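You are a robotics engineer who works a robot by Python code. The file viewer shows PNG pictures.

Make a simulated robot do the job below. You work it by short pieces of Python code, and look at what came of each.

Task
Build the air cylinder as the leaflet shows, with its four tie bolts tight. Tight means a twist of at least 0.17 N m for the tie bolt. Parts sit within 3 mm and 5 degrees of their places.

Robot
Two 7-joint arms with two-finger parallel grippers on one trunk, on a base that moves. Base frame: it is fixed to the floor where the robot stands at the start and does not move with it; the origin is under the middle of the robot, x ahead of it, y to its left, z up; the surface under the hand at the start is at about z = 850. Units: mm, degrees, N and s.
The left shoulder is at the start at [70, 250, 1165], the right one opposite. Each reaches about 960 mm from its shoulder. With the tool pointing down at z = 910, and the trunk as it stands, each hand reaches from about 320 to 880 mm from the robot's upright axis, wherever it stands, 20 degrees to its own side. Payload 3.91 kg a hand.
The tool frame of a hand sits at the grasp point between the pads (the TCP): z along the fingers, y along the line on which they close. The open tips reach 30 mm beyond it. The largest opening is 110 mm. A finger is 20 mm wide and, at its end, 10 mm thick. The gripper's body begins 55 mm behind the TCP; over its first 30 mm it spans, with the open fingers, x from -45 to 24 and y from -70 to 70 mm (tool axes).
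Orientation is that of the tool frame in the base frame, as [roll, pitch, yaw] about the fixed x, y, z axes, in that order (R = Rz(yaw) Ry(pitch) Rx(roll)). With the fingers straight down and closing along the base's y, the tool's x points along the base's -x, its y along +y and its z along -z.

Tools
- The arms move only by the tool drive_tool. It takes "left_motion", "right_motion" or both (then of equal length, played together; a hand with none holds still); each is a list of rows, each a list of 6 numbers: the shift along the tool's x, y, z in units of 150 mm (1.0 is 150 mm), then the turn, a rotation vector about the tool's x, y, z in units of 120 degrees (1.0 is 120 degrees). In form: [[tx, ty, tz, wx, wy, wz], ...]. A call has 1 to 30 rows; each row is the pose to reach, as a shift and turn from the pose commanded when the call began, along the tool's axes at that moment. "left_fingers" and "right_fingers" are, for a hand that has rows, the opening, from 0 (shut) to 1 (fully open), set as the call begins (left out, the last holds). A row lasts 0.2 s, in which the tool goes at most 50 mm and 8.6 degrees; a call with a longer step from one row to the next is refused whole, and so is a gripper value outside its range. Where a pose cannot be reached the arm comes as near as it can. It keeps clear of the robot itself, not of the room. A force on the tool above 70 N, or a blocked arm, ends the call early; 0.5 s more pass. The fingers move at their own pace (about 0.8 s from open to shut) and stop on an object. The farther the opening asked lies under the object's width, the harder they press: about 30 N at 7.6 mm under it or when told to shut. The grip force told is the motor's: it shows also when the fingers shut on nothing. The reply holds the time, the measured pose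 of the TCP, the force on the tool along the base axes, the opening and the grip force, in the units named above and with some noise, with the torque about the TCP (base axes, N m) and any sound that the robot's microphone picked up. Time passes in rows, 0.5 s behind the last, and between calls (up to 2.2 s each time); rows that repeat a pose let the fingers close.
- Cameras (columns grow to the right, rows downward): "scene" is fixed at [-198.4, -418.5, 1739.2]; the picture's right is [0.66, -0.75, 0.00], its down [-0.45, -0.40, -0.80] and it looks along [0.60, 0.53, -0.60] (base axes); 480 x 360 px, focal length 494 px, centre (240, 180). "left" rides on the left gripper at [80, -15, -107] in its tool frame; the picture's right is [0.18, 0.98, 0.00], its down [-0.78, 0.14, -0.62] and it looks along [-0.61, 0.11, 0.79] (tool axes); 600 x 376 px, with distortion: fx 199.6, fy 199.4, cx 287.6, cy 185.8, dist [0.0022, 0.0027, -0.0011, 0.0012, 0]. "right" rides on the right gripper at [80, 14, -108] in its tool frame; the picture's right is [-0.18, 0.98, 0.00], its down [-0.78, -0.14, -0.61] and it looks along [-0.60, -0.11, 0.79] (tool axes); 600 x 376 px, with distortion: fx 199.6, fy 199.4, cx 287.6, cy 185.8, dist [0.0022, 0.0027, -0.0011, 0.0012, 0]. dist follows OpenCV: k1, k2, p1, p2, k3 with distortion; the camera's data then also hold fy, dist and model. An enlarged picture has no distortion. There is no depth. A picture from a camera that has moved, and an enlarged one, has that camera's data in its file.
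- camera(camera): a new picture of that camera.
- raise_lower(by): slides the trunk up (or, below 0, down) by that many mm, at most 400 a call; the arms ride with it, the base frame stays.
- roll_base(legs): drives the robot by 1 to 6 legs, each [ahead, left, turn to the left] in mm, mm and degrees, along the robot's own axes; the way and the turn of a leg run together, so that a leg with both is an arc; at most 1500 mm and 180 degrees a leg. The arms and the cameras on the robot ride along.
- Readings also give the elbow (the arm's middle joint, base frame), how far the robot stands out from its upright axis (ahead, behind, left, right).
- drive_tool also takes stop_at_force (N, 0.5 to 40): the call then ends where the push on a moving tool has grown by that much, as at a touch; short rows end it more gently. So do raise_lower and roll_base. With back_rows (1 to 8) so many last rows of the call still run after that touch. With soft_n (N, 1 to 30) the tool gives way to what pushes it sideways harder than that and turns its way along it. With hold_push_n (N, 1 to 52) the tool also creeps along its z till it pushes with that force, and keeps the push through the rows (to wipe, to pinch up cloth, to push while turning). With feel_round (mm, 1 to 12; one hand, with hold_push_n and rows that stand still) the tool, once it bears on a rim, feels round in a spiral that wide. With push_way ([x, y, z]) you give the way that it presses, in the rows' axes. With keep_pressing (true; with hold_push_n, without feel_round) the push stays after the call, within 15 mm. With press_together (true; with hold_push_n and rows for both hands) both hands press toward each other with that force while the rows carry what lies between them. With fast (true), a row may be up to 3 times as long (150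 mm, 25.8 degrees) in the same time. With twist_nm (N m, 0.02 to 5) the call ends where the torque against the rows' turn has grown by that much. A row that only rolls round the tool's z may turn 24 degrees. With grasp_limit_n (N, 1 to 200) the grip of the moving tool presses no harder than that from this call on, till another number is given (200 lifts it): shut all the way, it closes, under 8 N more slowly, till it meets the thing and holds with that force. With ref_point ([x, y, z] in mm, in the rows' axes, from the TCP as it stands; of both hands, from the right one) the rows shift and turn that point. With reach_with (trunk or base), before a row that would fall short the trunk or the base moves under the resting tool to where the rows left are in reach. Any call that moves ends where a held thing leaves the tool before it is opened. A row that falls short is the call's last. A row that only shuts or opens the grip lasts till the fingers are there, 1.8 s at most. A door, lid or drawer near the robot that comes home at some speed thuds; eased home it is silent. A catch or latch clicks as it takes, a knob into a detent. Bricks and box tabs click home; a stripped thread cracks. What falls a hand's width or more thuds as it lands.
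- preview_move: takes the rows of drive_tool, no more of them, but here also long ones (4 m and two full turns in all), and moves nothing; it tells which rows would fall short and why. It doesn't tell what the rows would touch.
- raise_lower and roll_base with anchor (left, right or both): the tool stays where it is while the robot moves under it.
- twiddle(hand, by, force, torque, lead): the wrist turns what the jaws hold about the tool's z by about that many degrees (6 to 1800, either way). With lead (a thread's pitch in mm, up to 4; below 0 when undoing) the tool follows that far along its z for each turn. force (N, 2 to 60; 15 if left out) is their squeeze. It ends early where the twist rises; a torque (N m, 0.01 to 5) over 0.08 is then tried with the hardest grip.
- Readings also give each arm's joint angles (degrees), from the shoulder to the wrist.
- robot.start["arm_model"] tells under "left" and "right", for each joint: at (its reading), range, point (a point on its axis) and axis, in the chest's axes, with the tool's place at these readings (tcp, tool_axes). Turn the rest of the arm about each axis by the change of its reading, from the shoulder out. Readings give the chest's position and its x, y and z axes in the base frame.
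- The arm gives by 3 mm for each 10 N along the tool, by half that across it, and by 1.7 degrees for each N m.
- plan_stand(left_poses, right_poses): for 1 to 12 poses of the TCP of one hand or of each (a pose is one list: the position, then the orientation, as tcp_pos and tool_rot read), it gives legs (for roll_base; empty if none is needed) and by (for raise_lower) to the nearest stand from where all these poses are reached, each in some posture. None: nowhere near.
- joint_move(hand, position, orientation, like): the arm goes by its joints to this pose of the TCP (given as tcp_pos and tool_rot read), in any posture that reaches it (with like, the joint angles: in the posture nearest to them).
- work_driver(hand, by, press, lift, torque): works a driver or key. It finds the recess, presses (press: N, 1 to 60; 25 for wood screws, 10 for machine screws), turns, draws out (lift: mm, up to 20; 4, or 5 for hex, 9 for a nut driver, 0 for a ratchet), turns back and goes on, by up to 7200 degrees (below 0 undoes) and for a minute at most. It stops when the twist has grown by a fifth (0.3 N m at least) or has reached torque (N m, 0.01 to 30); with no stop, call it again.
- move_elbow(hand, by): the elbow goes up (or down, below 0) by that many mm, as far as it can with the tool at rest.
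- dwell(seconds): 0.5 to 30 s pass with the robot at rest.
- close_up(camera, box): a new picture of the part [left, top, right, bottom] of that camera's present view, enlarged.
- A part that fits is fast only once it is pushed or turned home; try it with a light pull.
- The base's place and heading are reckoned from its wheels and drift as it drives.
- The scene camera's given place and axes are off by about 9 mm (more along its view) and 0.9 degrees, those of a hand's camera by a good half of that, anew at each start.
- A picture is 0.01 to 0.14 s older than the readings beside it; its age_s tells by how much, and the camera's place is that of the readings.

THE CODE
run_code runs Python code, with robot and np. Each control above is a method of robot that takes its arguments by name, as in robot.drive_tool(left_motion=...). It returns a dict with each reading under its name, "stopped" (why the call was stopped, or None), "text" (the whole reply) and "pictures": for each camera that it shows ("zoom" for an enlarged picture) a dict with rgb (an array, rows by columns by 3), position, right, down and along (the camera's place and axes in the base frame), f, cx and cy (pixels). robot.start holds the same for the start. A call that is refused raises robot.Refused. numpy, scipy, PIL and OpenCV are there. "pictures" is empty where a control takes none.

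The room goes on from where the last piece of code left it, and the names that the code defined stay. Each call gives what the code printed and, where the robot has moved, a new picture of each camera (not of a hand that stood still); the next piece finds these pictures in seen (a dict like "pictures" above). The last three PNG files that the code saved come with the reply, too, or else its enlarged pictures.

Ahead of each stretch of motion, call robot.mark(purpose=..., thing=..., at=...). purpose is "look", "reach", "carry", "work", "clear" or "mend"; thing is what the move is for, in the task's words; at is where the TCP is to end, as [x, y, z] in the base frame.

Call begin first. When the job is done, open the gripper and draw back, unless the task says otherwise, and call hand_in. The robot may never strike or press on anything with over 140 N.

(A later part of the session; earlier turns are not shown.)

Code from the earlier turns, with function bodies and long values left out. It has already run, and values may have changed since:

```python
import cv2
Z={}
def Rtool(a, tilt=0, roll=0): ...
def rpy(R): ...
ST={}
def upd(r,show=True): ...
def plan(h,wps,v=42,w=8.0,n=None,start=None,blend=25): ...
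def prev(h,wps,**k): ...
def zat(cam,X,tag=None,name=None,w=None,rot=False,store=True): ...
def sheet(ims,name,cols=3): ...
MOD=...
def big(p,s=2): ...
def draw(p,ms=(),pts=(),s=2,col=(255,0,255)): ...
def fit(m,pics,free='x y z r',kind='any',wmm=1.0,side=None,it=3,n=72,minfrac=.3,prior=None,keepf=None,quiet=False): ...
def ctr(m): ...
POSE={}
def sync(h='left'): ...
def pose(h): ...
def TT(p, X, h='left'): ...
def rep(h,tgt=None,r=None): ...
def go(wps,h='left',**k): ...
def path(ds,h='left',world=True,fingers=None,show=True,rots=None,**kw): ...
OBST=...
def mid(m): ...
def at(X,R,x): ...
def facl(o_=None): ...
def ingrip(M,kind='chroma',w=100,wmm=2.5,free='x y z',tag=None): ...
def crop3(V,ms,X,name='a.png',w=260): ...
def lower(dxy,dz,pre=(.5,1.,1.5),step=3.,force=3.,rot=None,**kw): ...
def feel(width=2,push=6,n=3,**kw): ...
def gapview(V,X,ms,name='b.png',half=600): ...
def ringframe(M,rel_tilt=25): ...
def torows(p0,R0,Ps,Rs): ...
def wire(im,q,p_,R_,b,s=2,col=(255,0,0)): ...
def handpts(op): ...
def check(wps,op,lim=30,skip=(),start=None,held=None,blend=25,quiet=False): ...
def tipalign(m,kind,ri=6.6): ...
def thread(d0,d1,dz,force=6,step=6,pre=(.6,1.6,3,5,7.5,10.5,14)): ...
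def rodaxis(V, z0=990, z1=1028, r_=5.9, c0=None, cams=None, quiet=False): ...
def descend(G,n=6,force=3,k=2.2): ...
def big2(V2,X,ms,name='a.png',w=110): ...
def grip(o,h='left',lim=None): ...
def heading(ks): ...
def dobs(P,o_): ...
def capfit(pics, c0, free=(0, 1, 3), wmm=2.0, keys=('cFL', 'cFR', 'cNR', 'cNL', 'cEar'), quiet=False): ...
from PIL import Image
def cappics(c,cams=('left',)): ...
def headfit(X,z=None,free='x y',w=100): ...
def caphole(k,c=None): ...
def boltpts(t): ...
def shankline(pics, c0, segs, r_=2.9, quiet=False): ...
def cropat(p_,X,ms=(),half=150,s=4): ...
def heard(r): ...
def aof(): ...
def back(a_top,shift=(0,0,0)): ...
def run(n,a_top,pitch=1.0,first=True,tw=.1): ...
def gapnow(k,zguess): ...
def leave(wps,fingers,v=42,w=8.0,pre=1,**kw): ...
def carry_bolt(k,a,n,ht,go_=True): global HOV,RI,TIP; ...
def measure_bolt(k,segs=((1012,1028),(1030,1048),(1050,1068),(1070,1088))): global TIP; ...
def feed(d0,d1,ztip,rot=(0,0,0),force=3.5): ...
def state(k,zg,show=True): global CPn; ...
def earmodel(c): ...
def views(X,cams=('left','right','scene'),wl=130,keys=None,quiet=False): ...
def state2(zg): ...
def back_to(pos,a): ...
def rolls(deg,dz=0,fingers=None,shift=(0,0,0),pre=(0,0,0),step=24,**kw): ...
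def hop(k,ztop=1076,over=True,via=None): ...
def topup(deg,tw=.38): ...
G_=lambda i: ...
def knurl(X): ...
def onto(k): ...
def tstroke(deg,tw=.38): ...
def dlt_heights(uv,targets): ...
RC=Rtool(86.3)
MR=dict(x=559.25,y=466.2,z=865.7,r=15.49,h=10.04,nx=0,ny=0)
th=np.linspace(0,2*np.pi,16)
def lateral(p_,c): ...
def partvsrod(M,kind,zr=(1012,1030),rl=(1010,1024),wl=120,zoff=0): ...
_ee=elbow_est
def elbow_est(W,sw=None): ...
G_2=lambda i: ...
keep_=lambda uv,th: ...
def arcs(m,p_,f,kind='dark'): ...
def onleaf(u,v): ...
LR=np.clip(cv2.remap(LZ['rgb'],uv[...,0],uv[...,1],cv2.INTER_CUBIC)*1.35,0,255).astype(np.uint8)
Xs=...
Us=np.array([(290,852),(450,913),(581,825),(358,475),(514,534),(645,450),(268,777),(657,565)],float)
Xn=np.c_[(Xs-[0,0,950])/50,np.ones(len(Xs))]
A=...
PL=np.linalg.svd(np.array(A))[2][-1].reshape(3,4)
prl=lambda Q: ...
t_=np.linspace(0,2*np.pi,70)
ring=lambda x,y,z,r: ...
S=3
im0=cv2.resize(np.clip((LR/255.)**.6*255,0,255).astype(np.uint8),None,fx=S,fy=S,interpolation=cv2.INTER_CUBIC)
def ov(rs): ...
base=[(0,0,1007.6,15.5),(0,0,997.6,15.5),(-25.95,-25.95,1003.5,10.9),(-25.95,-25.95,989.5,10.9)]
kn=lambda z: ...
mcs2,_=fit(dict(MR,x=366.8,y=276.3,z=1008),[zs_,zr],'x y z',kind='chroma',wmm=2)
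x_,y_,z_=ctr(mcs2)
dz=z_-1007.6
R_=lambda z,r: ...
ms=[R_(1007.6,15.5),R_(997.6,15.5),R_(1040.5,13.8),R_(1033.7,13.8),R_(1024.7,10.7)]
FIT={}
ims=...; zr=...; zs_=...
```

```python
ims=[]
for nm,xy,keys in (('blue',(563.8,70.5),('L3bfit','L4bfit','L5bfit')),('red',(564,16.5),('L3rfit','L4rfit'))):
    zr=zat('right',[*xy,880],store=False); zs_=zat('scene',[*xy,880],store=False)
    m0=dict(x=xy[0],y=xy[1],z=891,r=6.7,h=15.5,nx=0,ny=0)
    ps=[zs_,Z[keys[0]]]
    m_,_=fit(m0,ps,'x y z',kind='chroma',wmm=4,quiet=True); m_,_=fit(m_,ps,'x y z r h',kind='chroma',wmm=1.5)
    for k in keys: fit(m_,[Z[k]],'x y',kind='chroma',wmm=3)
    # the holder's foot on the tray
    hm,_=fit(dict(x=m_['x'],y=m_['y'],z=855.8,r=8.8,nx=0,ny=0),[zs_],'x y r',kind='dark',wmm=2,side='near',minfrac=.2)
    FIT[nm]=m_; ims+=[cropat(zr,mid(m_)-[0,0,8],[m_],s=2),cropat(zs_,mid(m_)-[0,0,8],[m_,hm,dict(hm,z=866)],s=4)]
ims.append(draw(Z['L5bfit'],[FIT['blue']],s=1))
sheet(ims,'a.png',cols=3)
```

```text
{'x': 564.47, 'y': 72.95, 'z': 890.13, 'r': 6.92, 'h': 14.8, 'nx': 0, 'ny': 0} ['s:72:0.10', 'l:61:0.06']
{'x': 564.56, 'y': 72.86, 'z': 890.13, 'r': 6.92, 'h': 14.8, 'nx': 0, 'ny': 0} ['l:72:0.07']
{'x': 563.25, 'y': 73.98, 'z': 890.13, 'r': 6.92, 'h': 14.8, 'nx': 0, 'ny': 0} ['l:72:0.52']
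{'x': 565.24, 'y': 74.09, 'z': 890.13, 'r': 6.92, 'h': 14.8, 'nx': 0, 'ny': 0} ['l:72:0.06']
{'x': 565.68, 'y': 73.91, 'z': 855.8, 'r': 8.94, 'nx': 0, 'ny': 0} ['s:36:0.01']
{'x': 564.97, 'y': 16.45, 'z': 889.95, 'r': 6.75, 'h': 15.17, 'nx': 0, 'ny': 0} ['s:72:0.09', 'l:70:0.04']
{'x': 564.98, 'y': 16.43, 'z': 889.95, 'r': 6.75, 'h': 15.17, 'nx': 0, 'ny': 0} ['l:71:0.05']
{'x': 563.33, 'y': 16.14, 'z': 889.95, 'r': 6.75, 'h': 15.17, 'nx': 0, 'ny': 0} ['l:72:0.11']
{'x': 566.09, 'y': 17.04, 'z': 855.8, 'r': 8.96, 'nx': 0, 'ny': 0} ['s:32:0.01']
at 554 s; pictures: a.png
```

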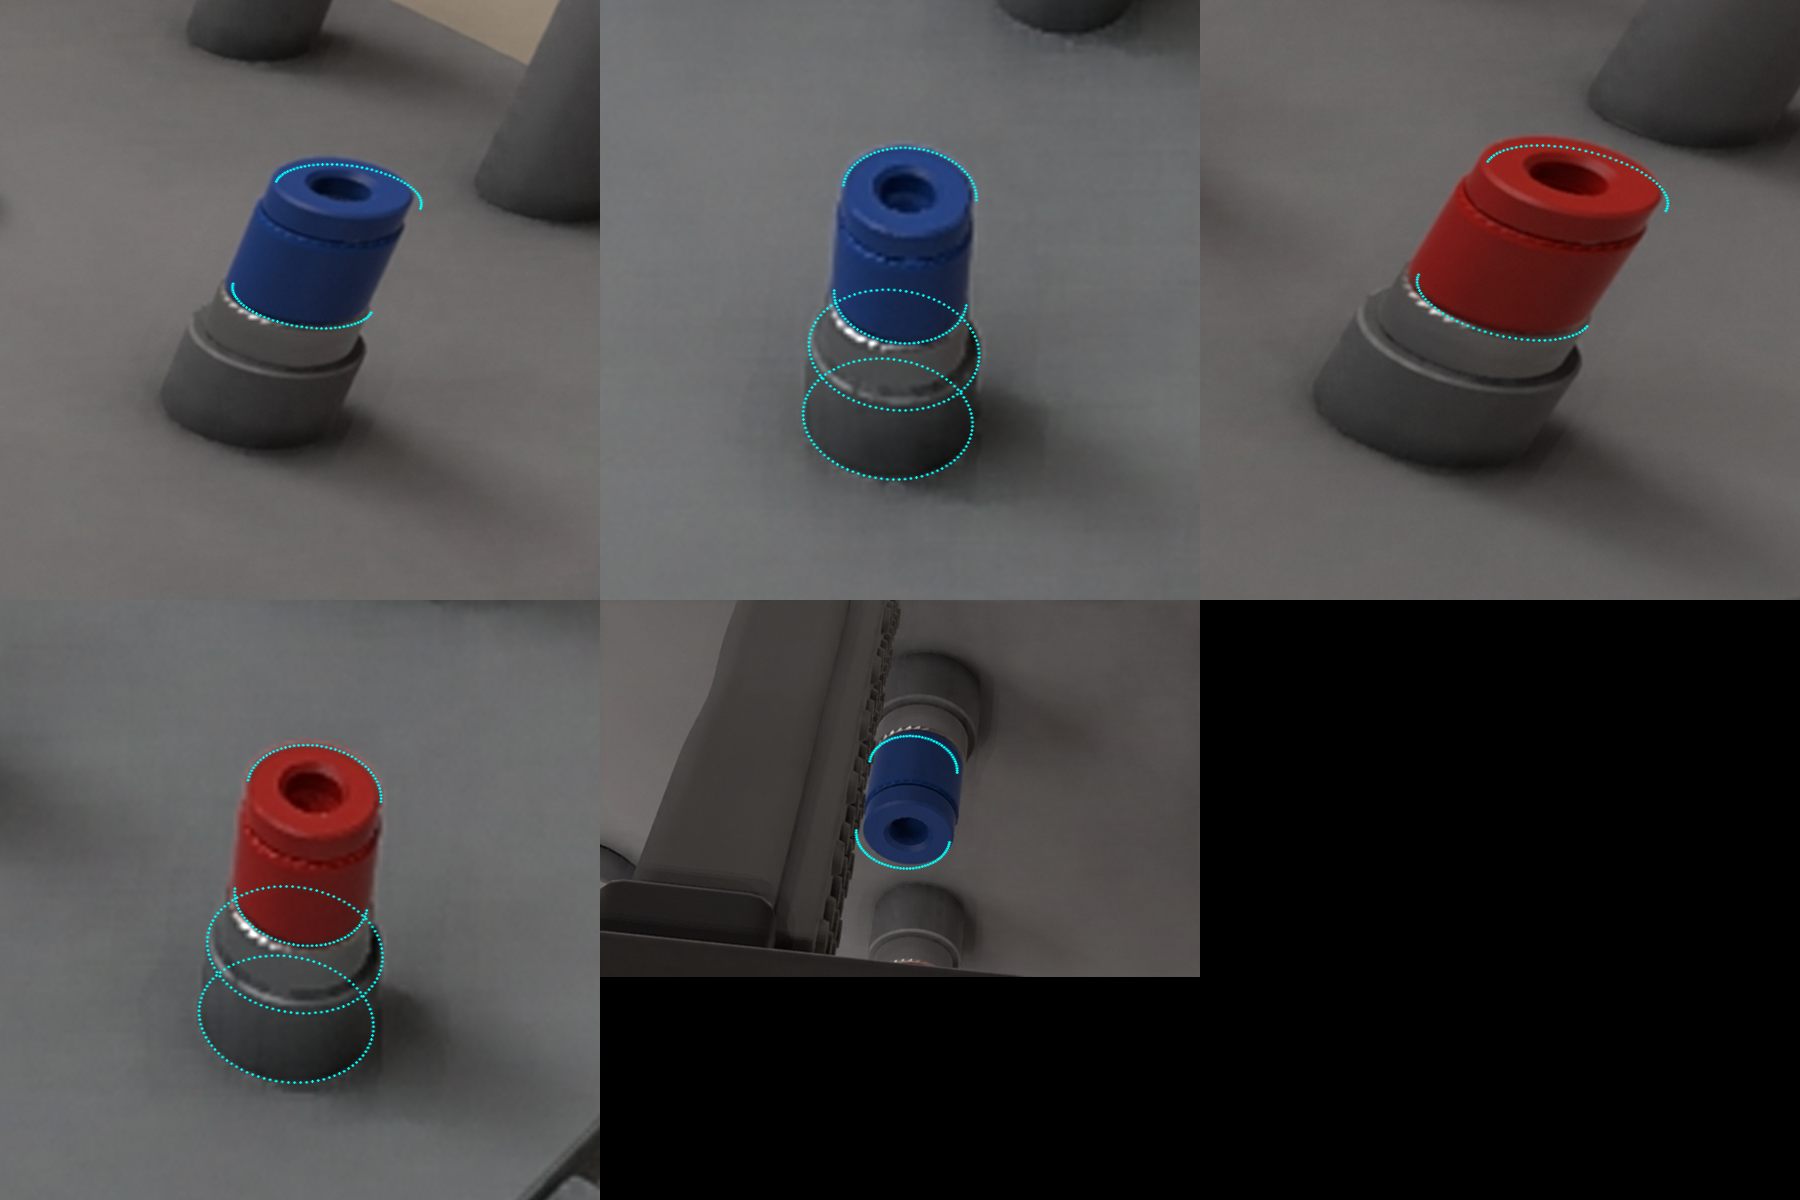

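```python
OBST['rod']=(367.1,276.5,14,1043.); OBST['bluefit']=(565,73.6,9,890); OBST['redfit']=(565.3,16.7,9,890)
sync('left'); p0,R0=pose('left')
wps=[(np.r_[p0[:2],1088],R0,12),(np.array([405,228,1098.]),RC)]
d=check(wps,38,lim=15)
if d>0:
    robot.mark(purpose='clear',thing='black knob',at=[405,228,1098.])
    r=leave(wps,38,v=30)
    robot.mark(purpose='reach',thing='red fitting',at=[565.3,16.7,906.5])
    r=upd(robot.move_elbow(hand='left',by=90),False); rep('left',None,r)
```

```text
clear: rod/finger 3.4 at [ 365.  277. 1064.] | lowest finger 1034.0
t=555.7 left pos [ 406.2  229.1 1096.9] rot [-179.6, 0.4, 86.3] F [0.5, 0.4, 0.5] T [0.02, -0.02, -0.03] open 38.0 grip 0.1
   q [93.1, 52.1, -74.9, 118.3, 100.6, -104.3, -25.7] elbow [249.7, 554.2, 1190.7] chest [-77.1, 0.1, 1173.0]
   err [ 1.2  1.1 -1.1] [-0.37  0.42 -0.  ]
t=557.0 left pos [ 406.1  229.  1097.2] rot [-179.7, 0.4, 86.3] F [-0.3, -0.3, 0.0] T [-0.01, -0.01, 0.0] open 38.0 grip 0.0
   q [117.2, 52.3, -103.9, 118.3, 108.4, -89.0, -29.7] elbow [220.9, 553.9, 1285.6] chest [-77.5, -0.8, 1172.4]
at 557 s; pictures: scene, left
```

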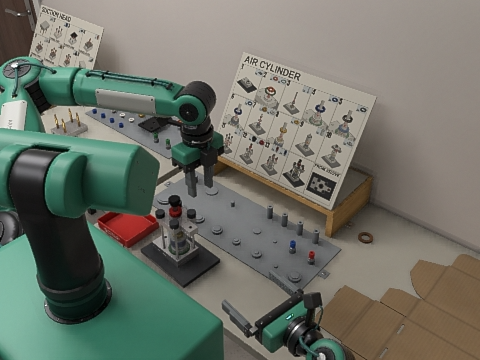

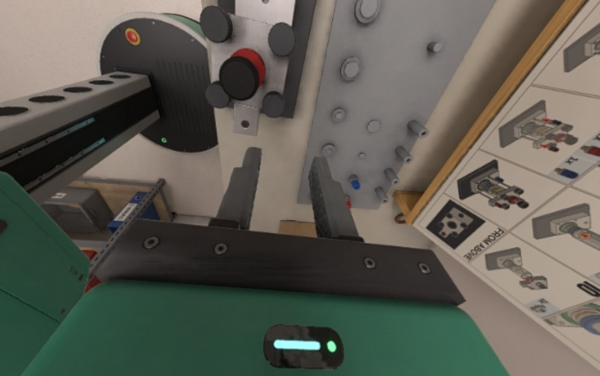

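```python
sync('left'); p0,R0=pose('left'); W_=p0+R0@[0,0,-190]
SW=min(np.arange(-10,30,.5),key=lambda s:np.linalg.norm(_ee(W_,s)-ST['left_elbow'])); print('swivel',SW)
RF=np.array([565.3,16.7,889.5])
wps=[(np.array([500,100,1060.]),RC,60),(np.r_[RF[:2]+[-4,5],965.],RC,20),(np.r_[RF[:2],930.],RC)]
d=check(wps,26,lim=60); rr_=prev('left',wps); print(elbow_est(np.r_[RF[:2],906+190]))
if d>3 and 'every row' in rr_['text']:
    r=go(wps,fingers=26); facl()
```

```text
swivel 9.0
  clear: redfit/finger 10.8 at [565.  17. 930.]; rod/finger 38.4 at [ 407.  225. 1098.]; bluefit/finger 39.9 at [565.  17. 930.]; holder4/finger 41.9 at [565.  17. 930.]; leaflet/body 56.8 at [565.  17. 930.] | lowest finger 900.0
left 10 rows: every row is in reach
[ 381.18  325.66 1166.48]
t=559.9 left pos [565.7  17.8 926.8] rot [179.9, -0.2, 86.3] F [0.4, 0.5, -0.7] T [-0.04, -0.04, 0.04] open 26.2 grip 0.1
   q [97.2, 13.9, -109.1, 79.2, 100.1, -74.5, -30.9] elbow [380.6, 328.5, 1215.9] chest [-77.3, -1.3, 1171.4]
   err [ 0.4  1.1 -3.2] [ 0.19 -0.11 -0.  ]
forearm axis to rod top 156.7 elbow est [ 380.84  327.96 1177.52]
at 560 s; pictures: scene, left
```

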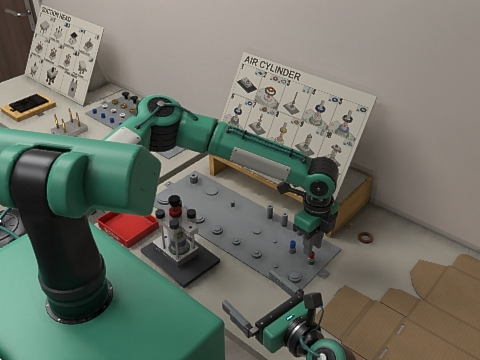

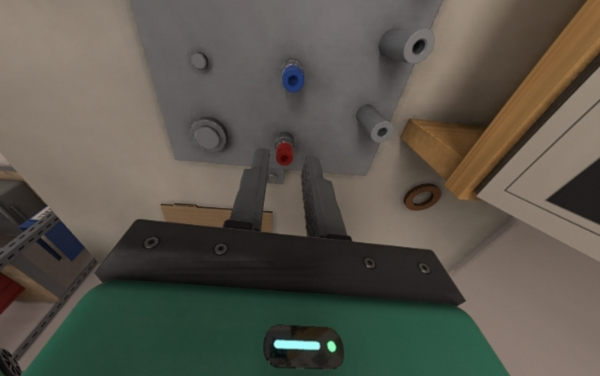

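```python
sync('left'); print(pose('left')[0],rpy(pose('left')[1]))
zl=zat('left',RF+[0,0,-10],store=False,w=100)
MF=dict(x=RF[0],y=RF[1],z=889.5,r=6.85,h=15.2,nx=0,ny=0)
mf,_=fit(MF,[zl],'x y',kind='chroma',wmm=4); mf2,_=fit(mf,[zl],'x y r h',kind='chroma',wmm=1)
hm,_=fit(dict(x=mf['x'],y=mf['y'],z=855.8,r=8.95,nx=0,ny=0),[zl],'x y',kind='dark',wmm=2,side='near',minfrac=.2)
Image.fromarray(G_2(draw(zl,[mf2,hm],s=2))).save('a.png')
ze=zat('scene',ctr(MOD['ear']),store=False); zer=zat('right',ctr(MOD['ear']),store=False)
me,_=fit(MOD['ear'],[ze,zer],'x y z',kind='dark',wmm=2); me2,_=fit(dict(MOD['ear'],z=989.2),[ze],'x y',kind='dark',wmm=2)
Image.fromarray(big(ze,2)).save('b.png')
```

```text
[567.22  17.12 926.81] [179.84  -0.16  86.3 ]
{'x': 565.95, 'y': 17.05, 'z': 889.5, 'r': 6.85, 'h': 15.2, 'nx': 0, 'ny': 0} ['l:72:0.14']
{'x': 565.98, 'y': 17.04, 'z': 889.5, 'r': 6.74, 'h': 15.03, 'nx': 0, 'ny': 0} ['l:72:0.03']
{'x': 565.96, 'y': 16.4, 'z': 855.8, 'r': 8.95, 'nx': 0, 'ny': 0} ['l:30:0.02']
{'x': 361.96, 'y': 222.78, 'z': 989.61, 'r': 4.2, 'nx': 0, 'ny': 0} ['s:72:0.05', 'r:72:0.14']
{'x': 362.18, 'y': 223.17, 'z': 989.2, 'r': 4.2, 'nx': 0, 'ny': 0} ['s:72:0.07']
at 560 s; pictures: a.png, b.png
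```

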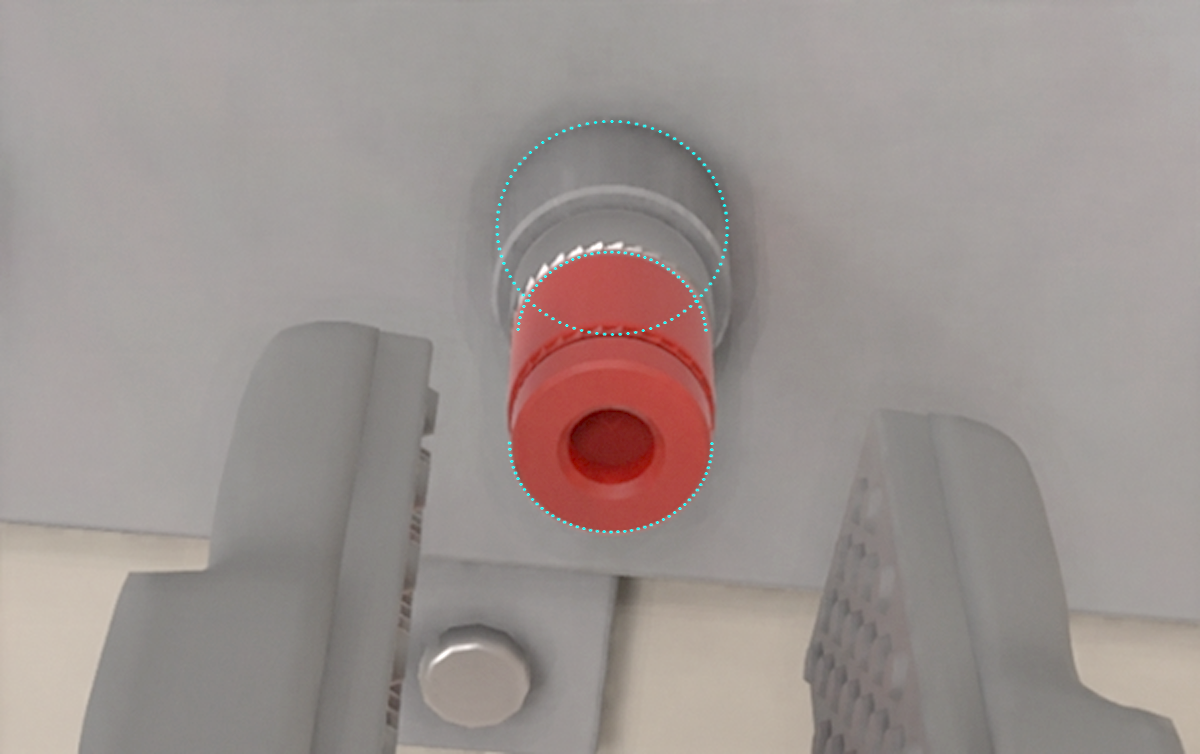

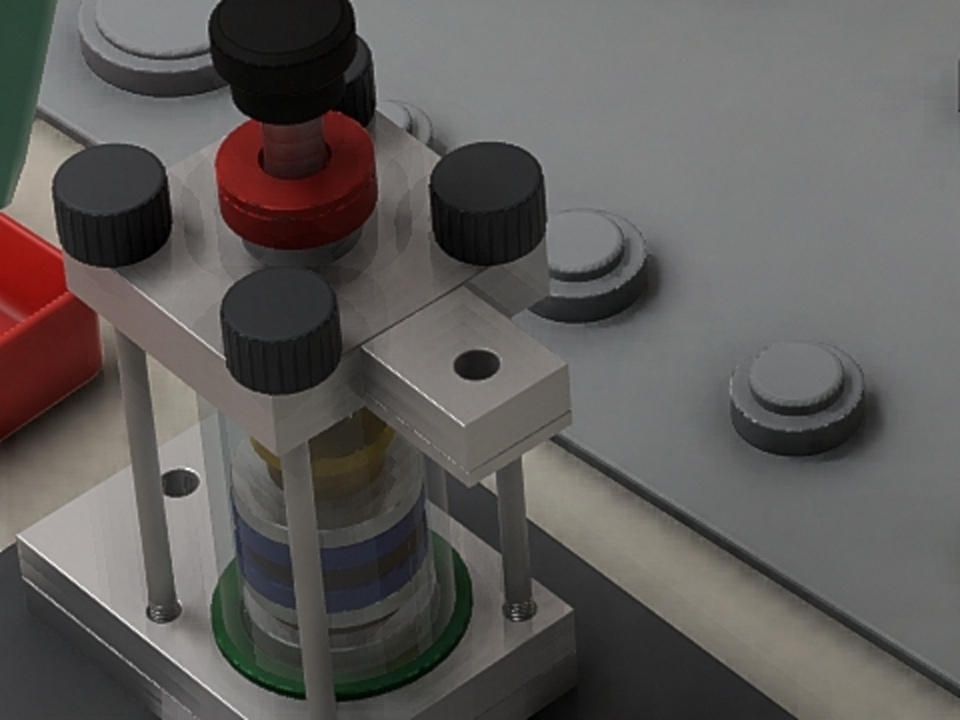

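```python
G=(np.array([565.96,16.7,906.2]),RC)
r=descend(G,n=4,force=3,k=4)
```

```text
t=561.2 left pos [563.9  18.7 906.5] rot [-179.8, -0.1, 86.2] F [0.2, -0.1, 0.0] T [0.01, 0.01, 0.0] open 26.2 grip 0.0
   q [95.4, 13.8, -109.4, 78.8, 99.0, -73.4, -30.8] elbow [381.6, 325.4, 1203.1] chest [-77.2, -1.3, 1171.5]
   err [-2.06  2.    0.3 ] [ 0.11  0.19 -0.1 ]
at 561 s; pictures: scene, left
```

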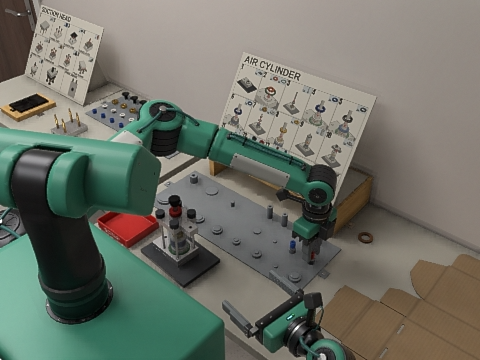

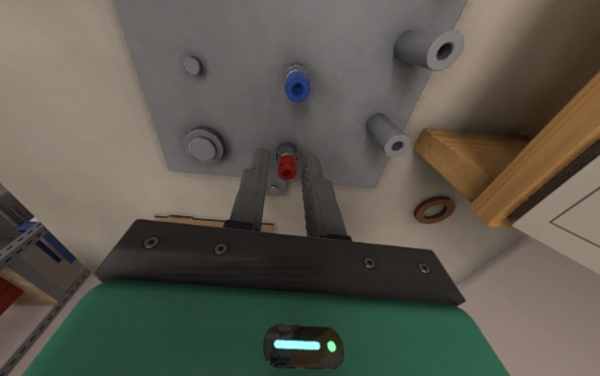

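```python
MF=dict(mf2,r=6.75,h=15.05)
m_,z=ingrip(MF,w=100,wmm=3,free='x y z'); t_=TT(z,ctr(m_)); print('top in tool',t_)
m2_,_=fit(MF,[z],'x y',kind='chroma',wmm=3); t2=TT(z,ctr(m2_)); print('top in tool (z fixed)',t2)
Image.fromarray(G_2(draw(z,[m_],s=1))).save('a.png')
if abs(t_[0])<3 and abs(t_[1])<3 and 13<t_[2]<20:
    r=path([[t_[0]*.8,t_[1],0]]*2,world=False,fingers=0,grasp_limit_n=24,show=False); r=grip(0)
    m_,z=ingrip(m_,w=100); RT=TT(z,ctr(m_)); print('top in tool',RT)
    EAR=np.array([362.2,223.1,989.3]); OBST.pop('redfit'); OBST['holderR']=(565.5,16.7,9,867.5)
    HOV=at(EAR+[0,0,33.7+6],RC,RT); p0,R0=pose('left')
    held=np.array([[RT[0]+7*np.cos(t),7*np.sin(t),RT[2]+h] for t in th for h in (22,33.7)])
    wps=[(p0+[0,0,55],R0,25),(np.array([440,145,1065.]),RC,50),(HOV[0]+[8,-8,12],RC,6),HOV]
    d=check(wps,14,held=held,lim=20,skip=('holderR',))
    if d>2 and 11<ST['left_opening']<15:
        robot.mark(purpose='carry',thing='red fitting',at=[float(x) for x in at(EAR+[0,0,22],RC,RT)[0]])
        r=go(wps,v=38)
```

```text
{'x': 565.31, 'y': 16.76, 'z': 889.9, 'r': 6.75, 'h': 15.05, 'nx': 0, 'ny': 0} ['l:72:0.05']
pose [564.63  17.48 907.87] [-179.9    -0.07   86.24] mid in tool [-0.7   0.77 25.49]
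top in tool [-0.69  0.75 17.97]
{'x': 565.34, 'y': 16.5, 'z': 889.5, 'r': 6.75, 'h': 15.05, 'nx': 0, 'ny': 0} ['l:72:0.05']
top in tool (z fixed) [-0.95  0.81 18.37]
grip 562.5 13.2 19.5 [-0.2, -0.7, 0.1] None []
{'x': 566.01, 'y': 15.6, 'z': 889.42, 'r': 6.75, 'h': 15.05, 'nx': 0, 'ny': 0} ['l:72:0.05']
pose [566.32  16.36 907.48] [-179.81   -0.05   86.27] mid in tool [-0.8  -0.17 25.58]
top in tool [-0.79 -0.2  18.06]
  clear: ear/held 5.8 at [ 362.  224. 1047.]; cap/held 11.2 at [ 362.  224. 1047.]; headNR/finger 15.3 at [ 362.  224. 1047.]; headFR/finger 16.0 at [ 362.  224. 1047.]; headNR/held 19.0 at [ 362.  224. 1047.] | lowest finger 879.4
t=565.9 left pos [ 361.7  226.3 1046.9] rot [179.9, 0.1, 86.2] F [0.1, 0.0, -0.2] T [-0.01, 0.0, 0.0] open 13.2 grip 19.6
   q [114.4, 55.1, -106.7, 128.0, 102.8, -84.4, -23.3] elbow [214.2, 563.9, 1267.2] chest [-77.2, -0.2, 1172.2]
   err [-0.75  2.42 -0.16] [-0.11 -0.09 -0.1 ]
at 566 s; pictures: scene, left, a.png
```

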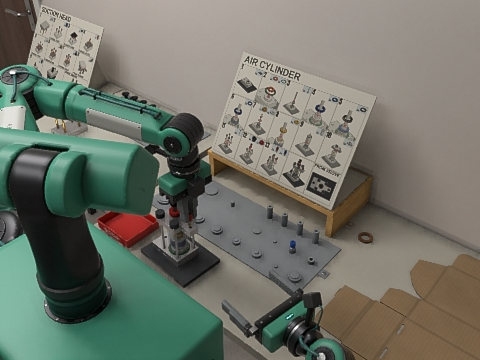

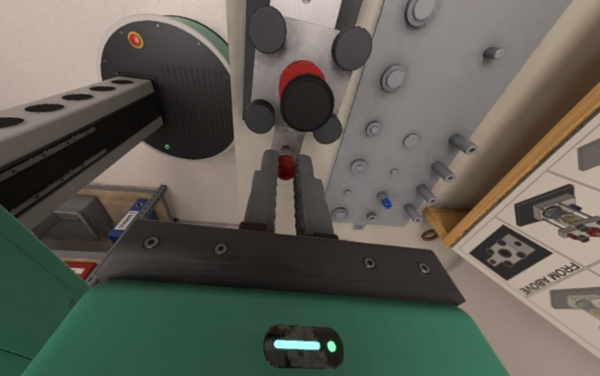

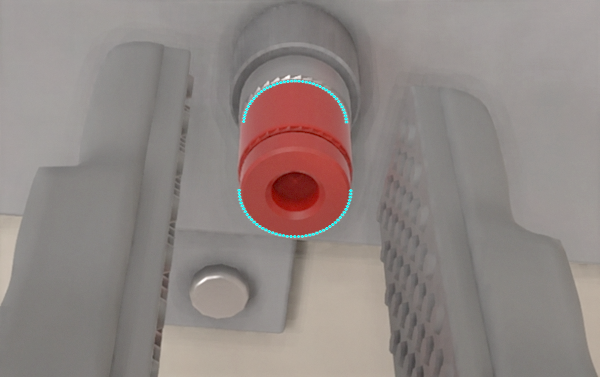

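```python
sync('left'); p,R=pose('left'); X=p+R@RT; print(p,rpy(R),X)
Xs_=X-[0,0,32]
V={'left':zat('left',Xs_,store=False,w=100),'right':zat('right',Xs_,store=False),'scene':zat('scene',Xs_,store=False)}
m_,_=fit(dict(MF,x=X[0],y=X[1],z=X[2]),[V['left']],'x y z',kind='chroma',wmm=2); print('top in tool',TT(V['left'],ctr(m_)))
he=dict(x=EAR[0],y=EAR[1],z=EAR[2],r=4.2,nx=0,ny=0); st=dict(x=X[0],y=X[1],z=X[2]-32,r=3.8,nx=0,ny=0)
sheet([G_2(cropat(V[c],Xs_,[he,st],s=s_)) for c,s_ in (('left',3),('right',4),('scene',5))]+[G_2(cropat(V[c],Xs_,s=s_)) for c,s_ in (('left',3),('right',4),('scene',5))],'a.png',cols=3)
```

```text
[ 360.1   225.38 1045.74] [179.88   0.08  86.29] [ 359.89  224.58 1027.68]
{'x': 359.91, 'y': 224.52, 'z': 1027.58, 'r': 6.75, 'h': 15.05, 'nx': 0, 'ny': 0} ['l:68:0.04']
top in tool [-0.85 -0.17 18.16]
at 566 s; pictures: a.png
```

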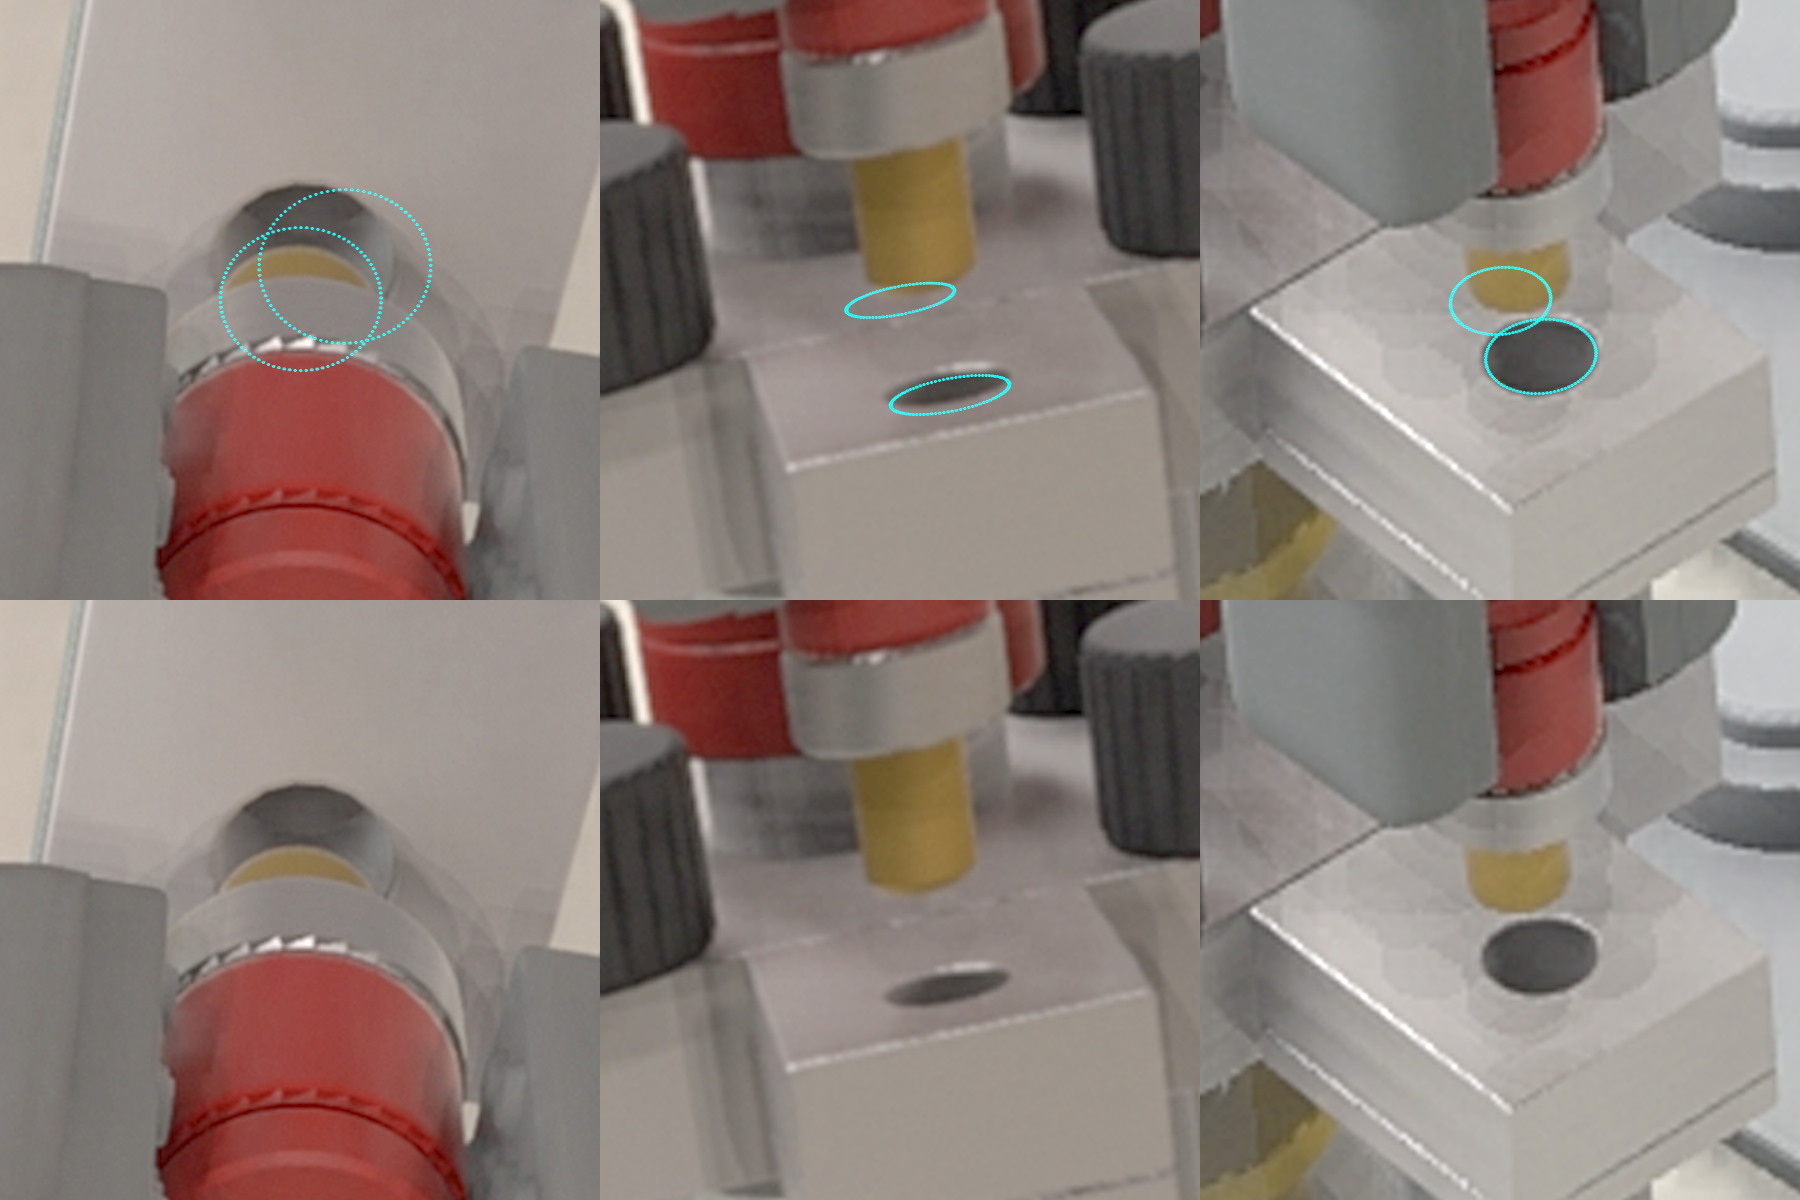

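```python
def stemvshole(V,X,Hm,cams=('right','scene'),dz=(23.5,29.5)):
    A=[];B=[]
    for c in cams:
        h_,_=fit(Hm,[V[c]],'x y z',kind='dark',wmm=2.5,prior=dict(x=.3,y=.3,z=.3),quiet=True)
        a=X[:2]
        for i in range(2): a=rodaxis({c:V[c]},X[2]-dz[1],X[2]-dz[0],r_=3.9,c0=a,quiet=i==0)
        n=lateral(V[c],a); o=(a-ctr(h_)[:2])@n; print(c,'hole',ctr(h_),'n',n,'off',round(o,2)); A.append(n);B.append(o)
    d=np.linalg.lstsq(np.array(A),np.array(B),rcond=None)[0]; print('stem - hole',d); return d
d=stemvshole(V,X,he,dz=(25.5,29.8))
hl,_=fit(dict(he,x=360.1,y=223.2),[V['left']],'x y',kind='dark',wmm=1.2,side='near',minfrac=.15)
print('left: top - hole',ctr(m_)[:2]-ctr(hl)[:2])
```

```text
axis [361.41 224.31] [('right', np.float64(0.0), np.float64(3.75))]
right hole [362.08 223.19 989.77] n [-0.98  0.17] off 0.85
axis [361.02 223.59] [('scene', np.float64(0.0), np.float64(3.8))]
scene hole [362.15 222.99 989.3 ] n [-0.75  0.66] off 1.24
stem - hole [-0.67  1.13]
{'x': 360.19, 'y': 223.16, 'z': np.float64(989.3), 'r': 4.2, 'nx': 0, 'ny': 0} ['l:26:0.02']
left: top - hole [-0.28  1.36]
at 566 s; pictures: none, as the robot has not moved
```

```python
r=path([[.55,-1.2,-z] for z in (.7,2,3.7,5.4,6.8,8,9.2,10.4,12)],stop_at_force=4)
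if not r['stopped']:
    robot.mark(purpose='work',thing='red fitting',at=[360.7,224.2,1029.])
    r=path([[0,0,-z] for z in (1.2,2.4,3.6,4.8,6,7,8,9,10,11)],stop_at_force=14); print(heard(r))
```

```text
t=568.5 left pos [ 362.2  223.9 1035.1] rot [-179.8, 0.0, 86.3] F [-1.6, 1.9, -2.8] T [0.07, 0.08, 0.02] open 13.2 grip 19.6
   q [113.6, 54.5, -108.1, 128.1, 101.4, -83.0, -22.9] elbow [219.0, 563.1, 1268.7] chest [-77.8, 1.0, 1175.3]
   err [ 1.55 -0.28  1.36] [0.1  0.31 0.01]
   >> stopped in row 9 (left hand): the force on the tool changed by as much as was asked; the commanded pose now lies on the row's line, as far along as the tool got ["stopped in row 9 (left hand): the force on the tool changed by as much as was asked; the commanded pose now lies on the row's line, as far along as the tool got"]
at 568 s; pictures: scene, left
```

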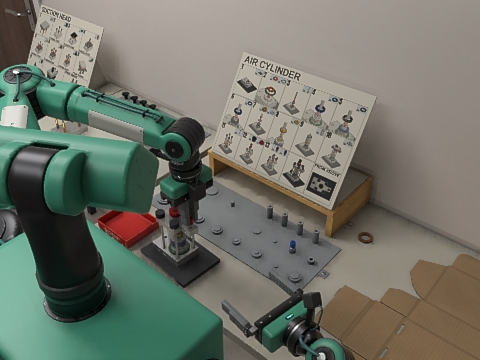

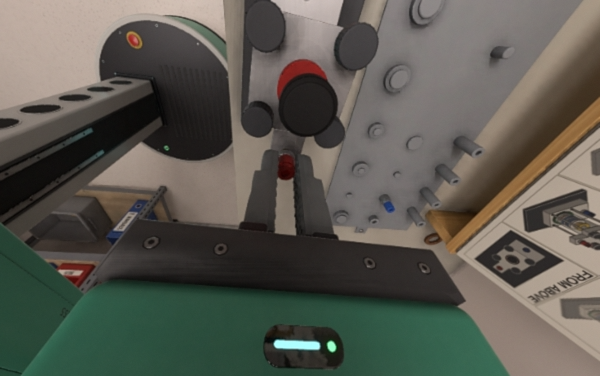

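```python
sync('left'); p,R=pose('left'); X=p+R@RT; print(p,rpy(R),X)
m_,z=ingrip(dict(MF,x=X[0],y=X[1],z=X[2]),w=100); print('top in tool',TT(z,ctr(m_)))
Xs_=EAR+[0,0,6]
sheet([G_2(z['rgb'])]+[G_2(cropat(zat(c,Xs_,store=False),Xs_,s=s_)) for c,s_ in (('right',3),('scene',4))],'a.png',cols=3)
```

```text
[ 360.76  223.66 1035.99] [179.91  -0.02  86.29] [ 360.53  222.89 1017.94]
{'x': 360.56, 'y': 223.13, 'z': 1018.3, 'r': 6.75, 'h': 15.05, 'nx': 0, 'ny': 0} ['l:70:0.02']
pose [ 360.76  223.66 1035.99] [179.91  -0.02  86.29] mid in tool [-0.55 -0.2  25.22]
top in tool [-0.55 -0.19 17.69]
at 568 s; pictures: a.png
```

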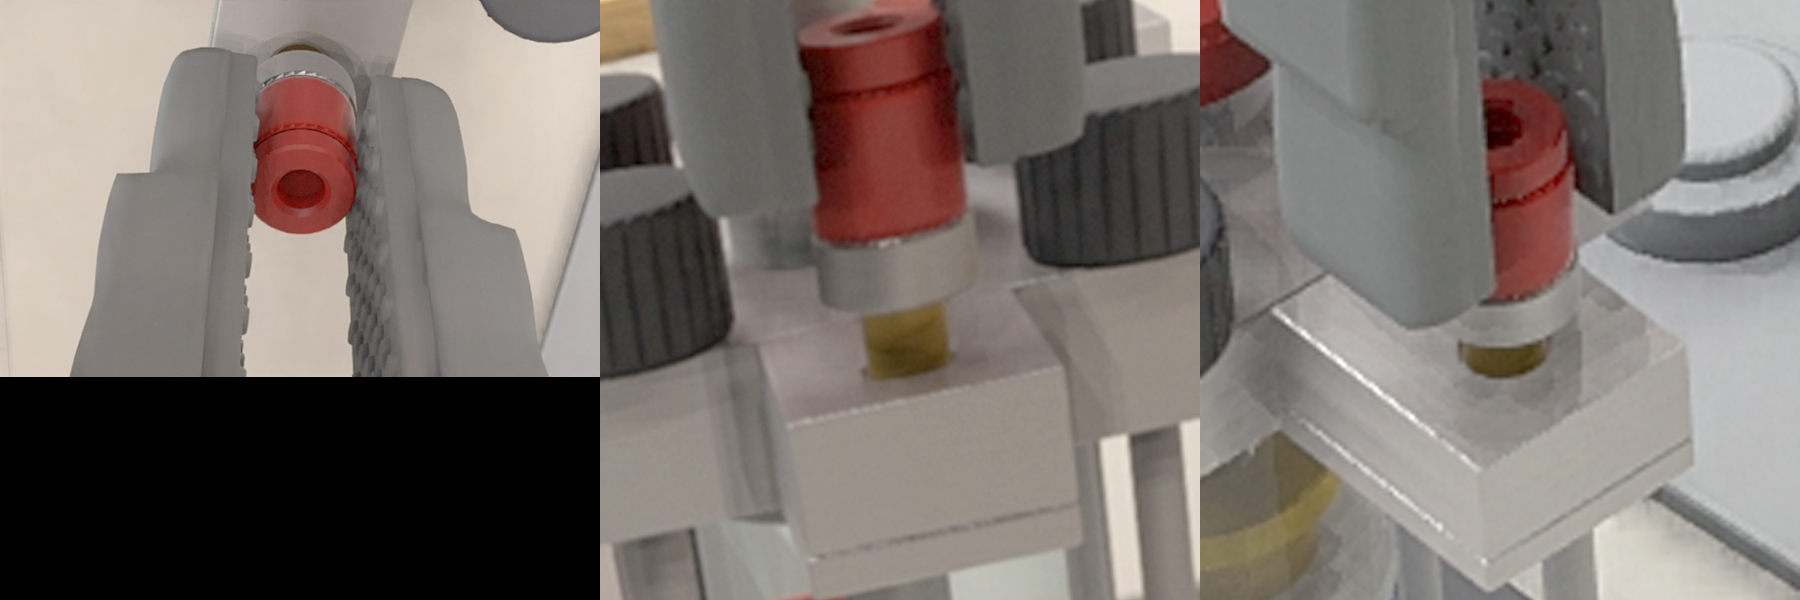

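```python
robot.mark(purpose='work',thing='red fitting',at=[360.5,224.0,1029.])
r=path([[-.25,.3,-z] for z in (1.2,2.4,3.6,4.8,6,7,8,9,10,11,12,13)],stop_at_force=16); print(heard(r))
```

```text
t=571.1 left pos [ 362.8  224.6 1028.8] rot [179.6, 0.1, 86.3] F [1.1, 0.4, 14.0] T [-0.06, -0.06, 0.01] open 13.2 grip 18.9
   q [112.7, 54.9, -108.2, 128.5, 100.1, -82.3, -22.8] elbow [217.4, 566.1, 1265.4] chest [-79.1, 0.5, 1175.8]
   err [2.29 0.64 5.81] [-0.14 -0.31  0.01]
   >> None ['heard: snap']
['heard: snap']
at 571 s; pictures: scene, left
```

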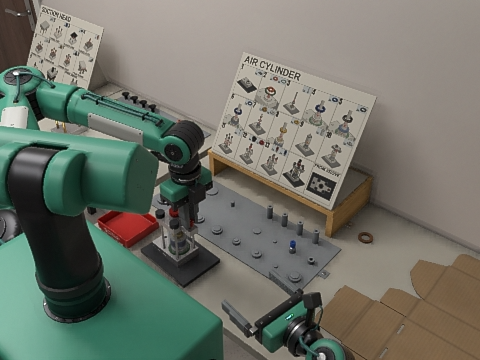

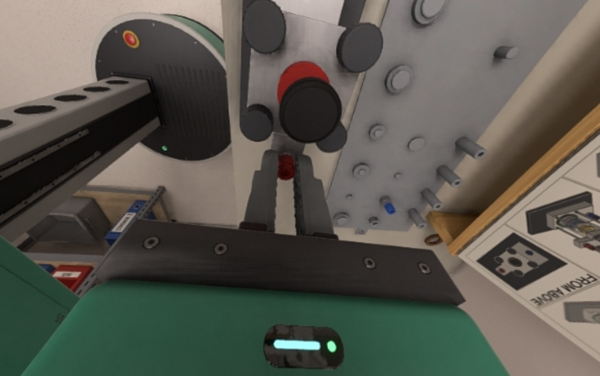

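```python
sync('left'); p,R=pose('left'); X=p+R@RT; print(p,rpy(R),X)
m_,z=ingrip(dict(MF,x=X[0],y=X[1],z=X[2]),w=100); print('top in tool',TT(z,ctr(m_)))
Xs_=EAR+[0,0,6]
sheet([G_2(z['rgb'])]+[G_2(cropat(zat(c,Xs_,store=False),Xs_,s=s_)) for c,s_ in (('right',3),('scene',4))],'a.png',cols=3)
```

```text
[ 360.27  224.48 1029.63] [179.56   0.23  86.41] [ 360.16  223.62 1011.58]
{'x': 360.22, 'y': 223.7, 'z': 1011.78, 'r': 6.75, 'h': 15.05, 'nx': 0, 'ny': 0} ['l:67:0.04']
pose [ 360.27  224.48 1029.63] [179.56   0.23  86.41] mid in tool [-0.68 -0.2  25.38]
top in tool [-0.71 -0.14 17.85]
at 571 s; pictures: a.png
```

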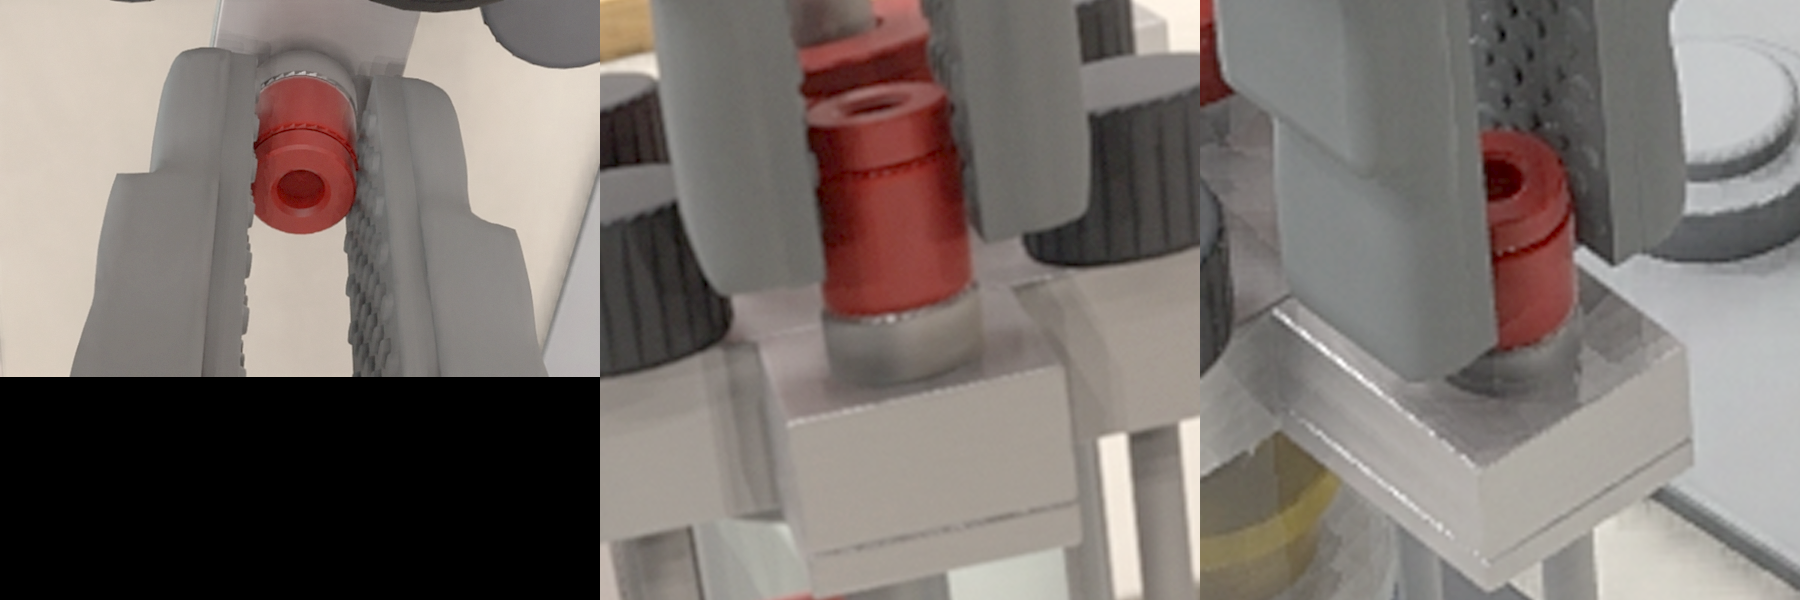

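```python
SW=14
OBST['redfit']=(362.2,223.1,7.5,1011.5); OBST['cap']=(367.1,276.6,37.5,37.5,989.5)
PORT=ctr(MOD['port']); print(PORT)
GP=np.array([0,0,23.])
for tl in (-22,-26,-30):
    RBL=Rtool(86.5,tl); S_=at(PORT+[0,0,15],RBL,GP); Hh=(S_[0]+[0,0,16],RBL)
    print(tl,S_[0]); check([S_],26,start=Hh,lim=22)
RBL=Rtool(86.5,-26); S_=at(PORT+[0,0,15],RBL,GP); GB=at([565.3,73.8,889.5-7],RBL,GP)
p0,R0=pose('left')
print(robot.preview_move(left_motion=torows(p0,R0,np.array([p0+[0,0,60],GB[0]+[0,0,30],GB[0],GB[0]+[0,0,50],[480,330,990],S_[0]+[0,0,20],S_[0]]),np.array([R0]+[RBL]*6)))['text'])
```

```text
[370.42 330.11 885.88]
-22 [370.95 338.71 922.2 ]
  clear: cap/finger 2.7 at [371. 339. 936.]; block/finger 4.6 at [371. 339. 922.]; headNL/finger 4.8 at [371. 339. 936.]; headFL/finger 5.2 at [371. 339. 936.]; cap/motor 7.7 at [371. 339. 922.]; headNL/motor 8.4 at [371. 339. 926.]; headFL/motor 8.7 at [371. 339. 926.]; tube/finger 20.0 at [371. 339. 936.]; cap/body 20.9 at [371. 339. 926.] | lowest finger 890.6
-26 [371.04 340.17 921.55]
  clear: cap/finger 2.6 at [371. 340. 936.]; block/finger 4.2 at [371. 340. 922.]; headNL/finger 4.7 at [371. 340. 936.]; headFL/finger 5.0 at [371. 340. 936.]; cap/motor 13.1 at [371. 340. 922.]; headNL/motor 14.5 at [371. 340. 926.]; headFL/motor 14.8 at [371. 340. 926.]; tube/finger 19.8 at [371. 340. 936.] | lowest finger 890.2
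-30 [371.13 341.59 920.8 ]
  clear: cap/finger 2.5 at [371. 342. 935.]; block/finger 3.8 at [371. 342. 921.]; headNL/finger 4.6 at [371. 342. 935.]; headFL/finger 4.9 at [371. 342. 935.]; cap/motor 19.2 at [371. 342. 921.]; tube/finger 19.7 at [371. 342. 935.]; headNL/motor 20.8 at [371. 342. 925.]; headFL/motor 21.1 at [371. 342. 925.] | lowest finger 889.8
every row is in reach
at 571 s; pictures: scene
```

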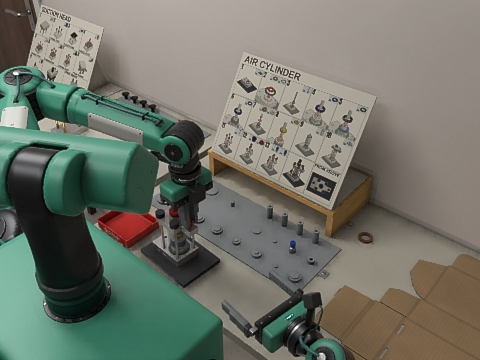

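```python
pa,R0=pose('left'); POSE['left']=(np.array([360.5,223.96,1023.0]),R0)   # commanded pose, 6 mm under the measured one
HBf=(GB[0]+[0,0,27],RBL)
wps=[(np.array([360.5,223.96,1056.]),R0,10),(np.array([420,170,1062.]),RC,35),(HBf[0]+[-5,4,32],RBL,18),HBf]
d=check(wps,26,lim=25,start=(pa,R0)); rr_=prev('left',wps)
if d>1 and 'every row' in rr_['text']:
    robot.mark(purpose='reach',thing='blue fitting',at=[float(x) for x in GB[0]])
    Ps,Rs=plan('left',wps,v=42,w=8,start=(pa,R0)); pc=pose('left')[0]
    Ps=np.r_[[pa+[0,0,-1]]*2,Ps]; Rs=np.r_[[R0]*2,Rs]
    r=upd(robot.drive_tool(left_motion=torows(pc,R0,Ps,Rs),left_fingers=26/110.),False); rep('left',HBf,r); facl()
```

```text
clear: redfit/finger 3.7 at [ 360.  224. 1032.]; headNR/finger 5.5 at [ 360.  224. 1032.]; headFR/finger 6.7 at [ 360.  224. 1032.]; bluefit/finger 10.2 at [566.  84. 930.]; ear/finger 12.0 at [ 360.  224. 1032.]; cap/finger 12.4 at [ 360.  224. 1032.] | lowest finger 898.8
left 10 rows: every row is in reach
t=573.9 left pos [566.   85.5 928.9] rot [-179.6, 25.7, 86.3] F [-0.9, -0.3, 0.3] T [0.0, 0.02, 0.01] open 26.5 grip 0.1
   q [90.1, 32.6, -100.7, 86.4, 109.5, -60.5, -46.7] elbow [334.7, 447.0, 1172.0] chest [-77.6, -0.6, 1173.3]
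   err [ 0.08  1.64 -1.27] [ 0.32  0.34 -0.37]
forearm axis to rod top 120.9 elbow est [ 341.1   436.27 1192.56]
at 574 s; pictures: scene, left
```

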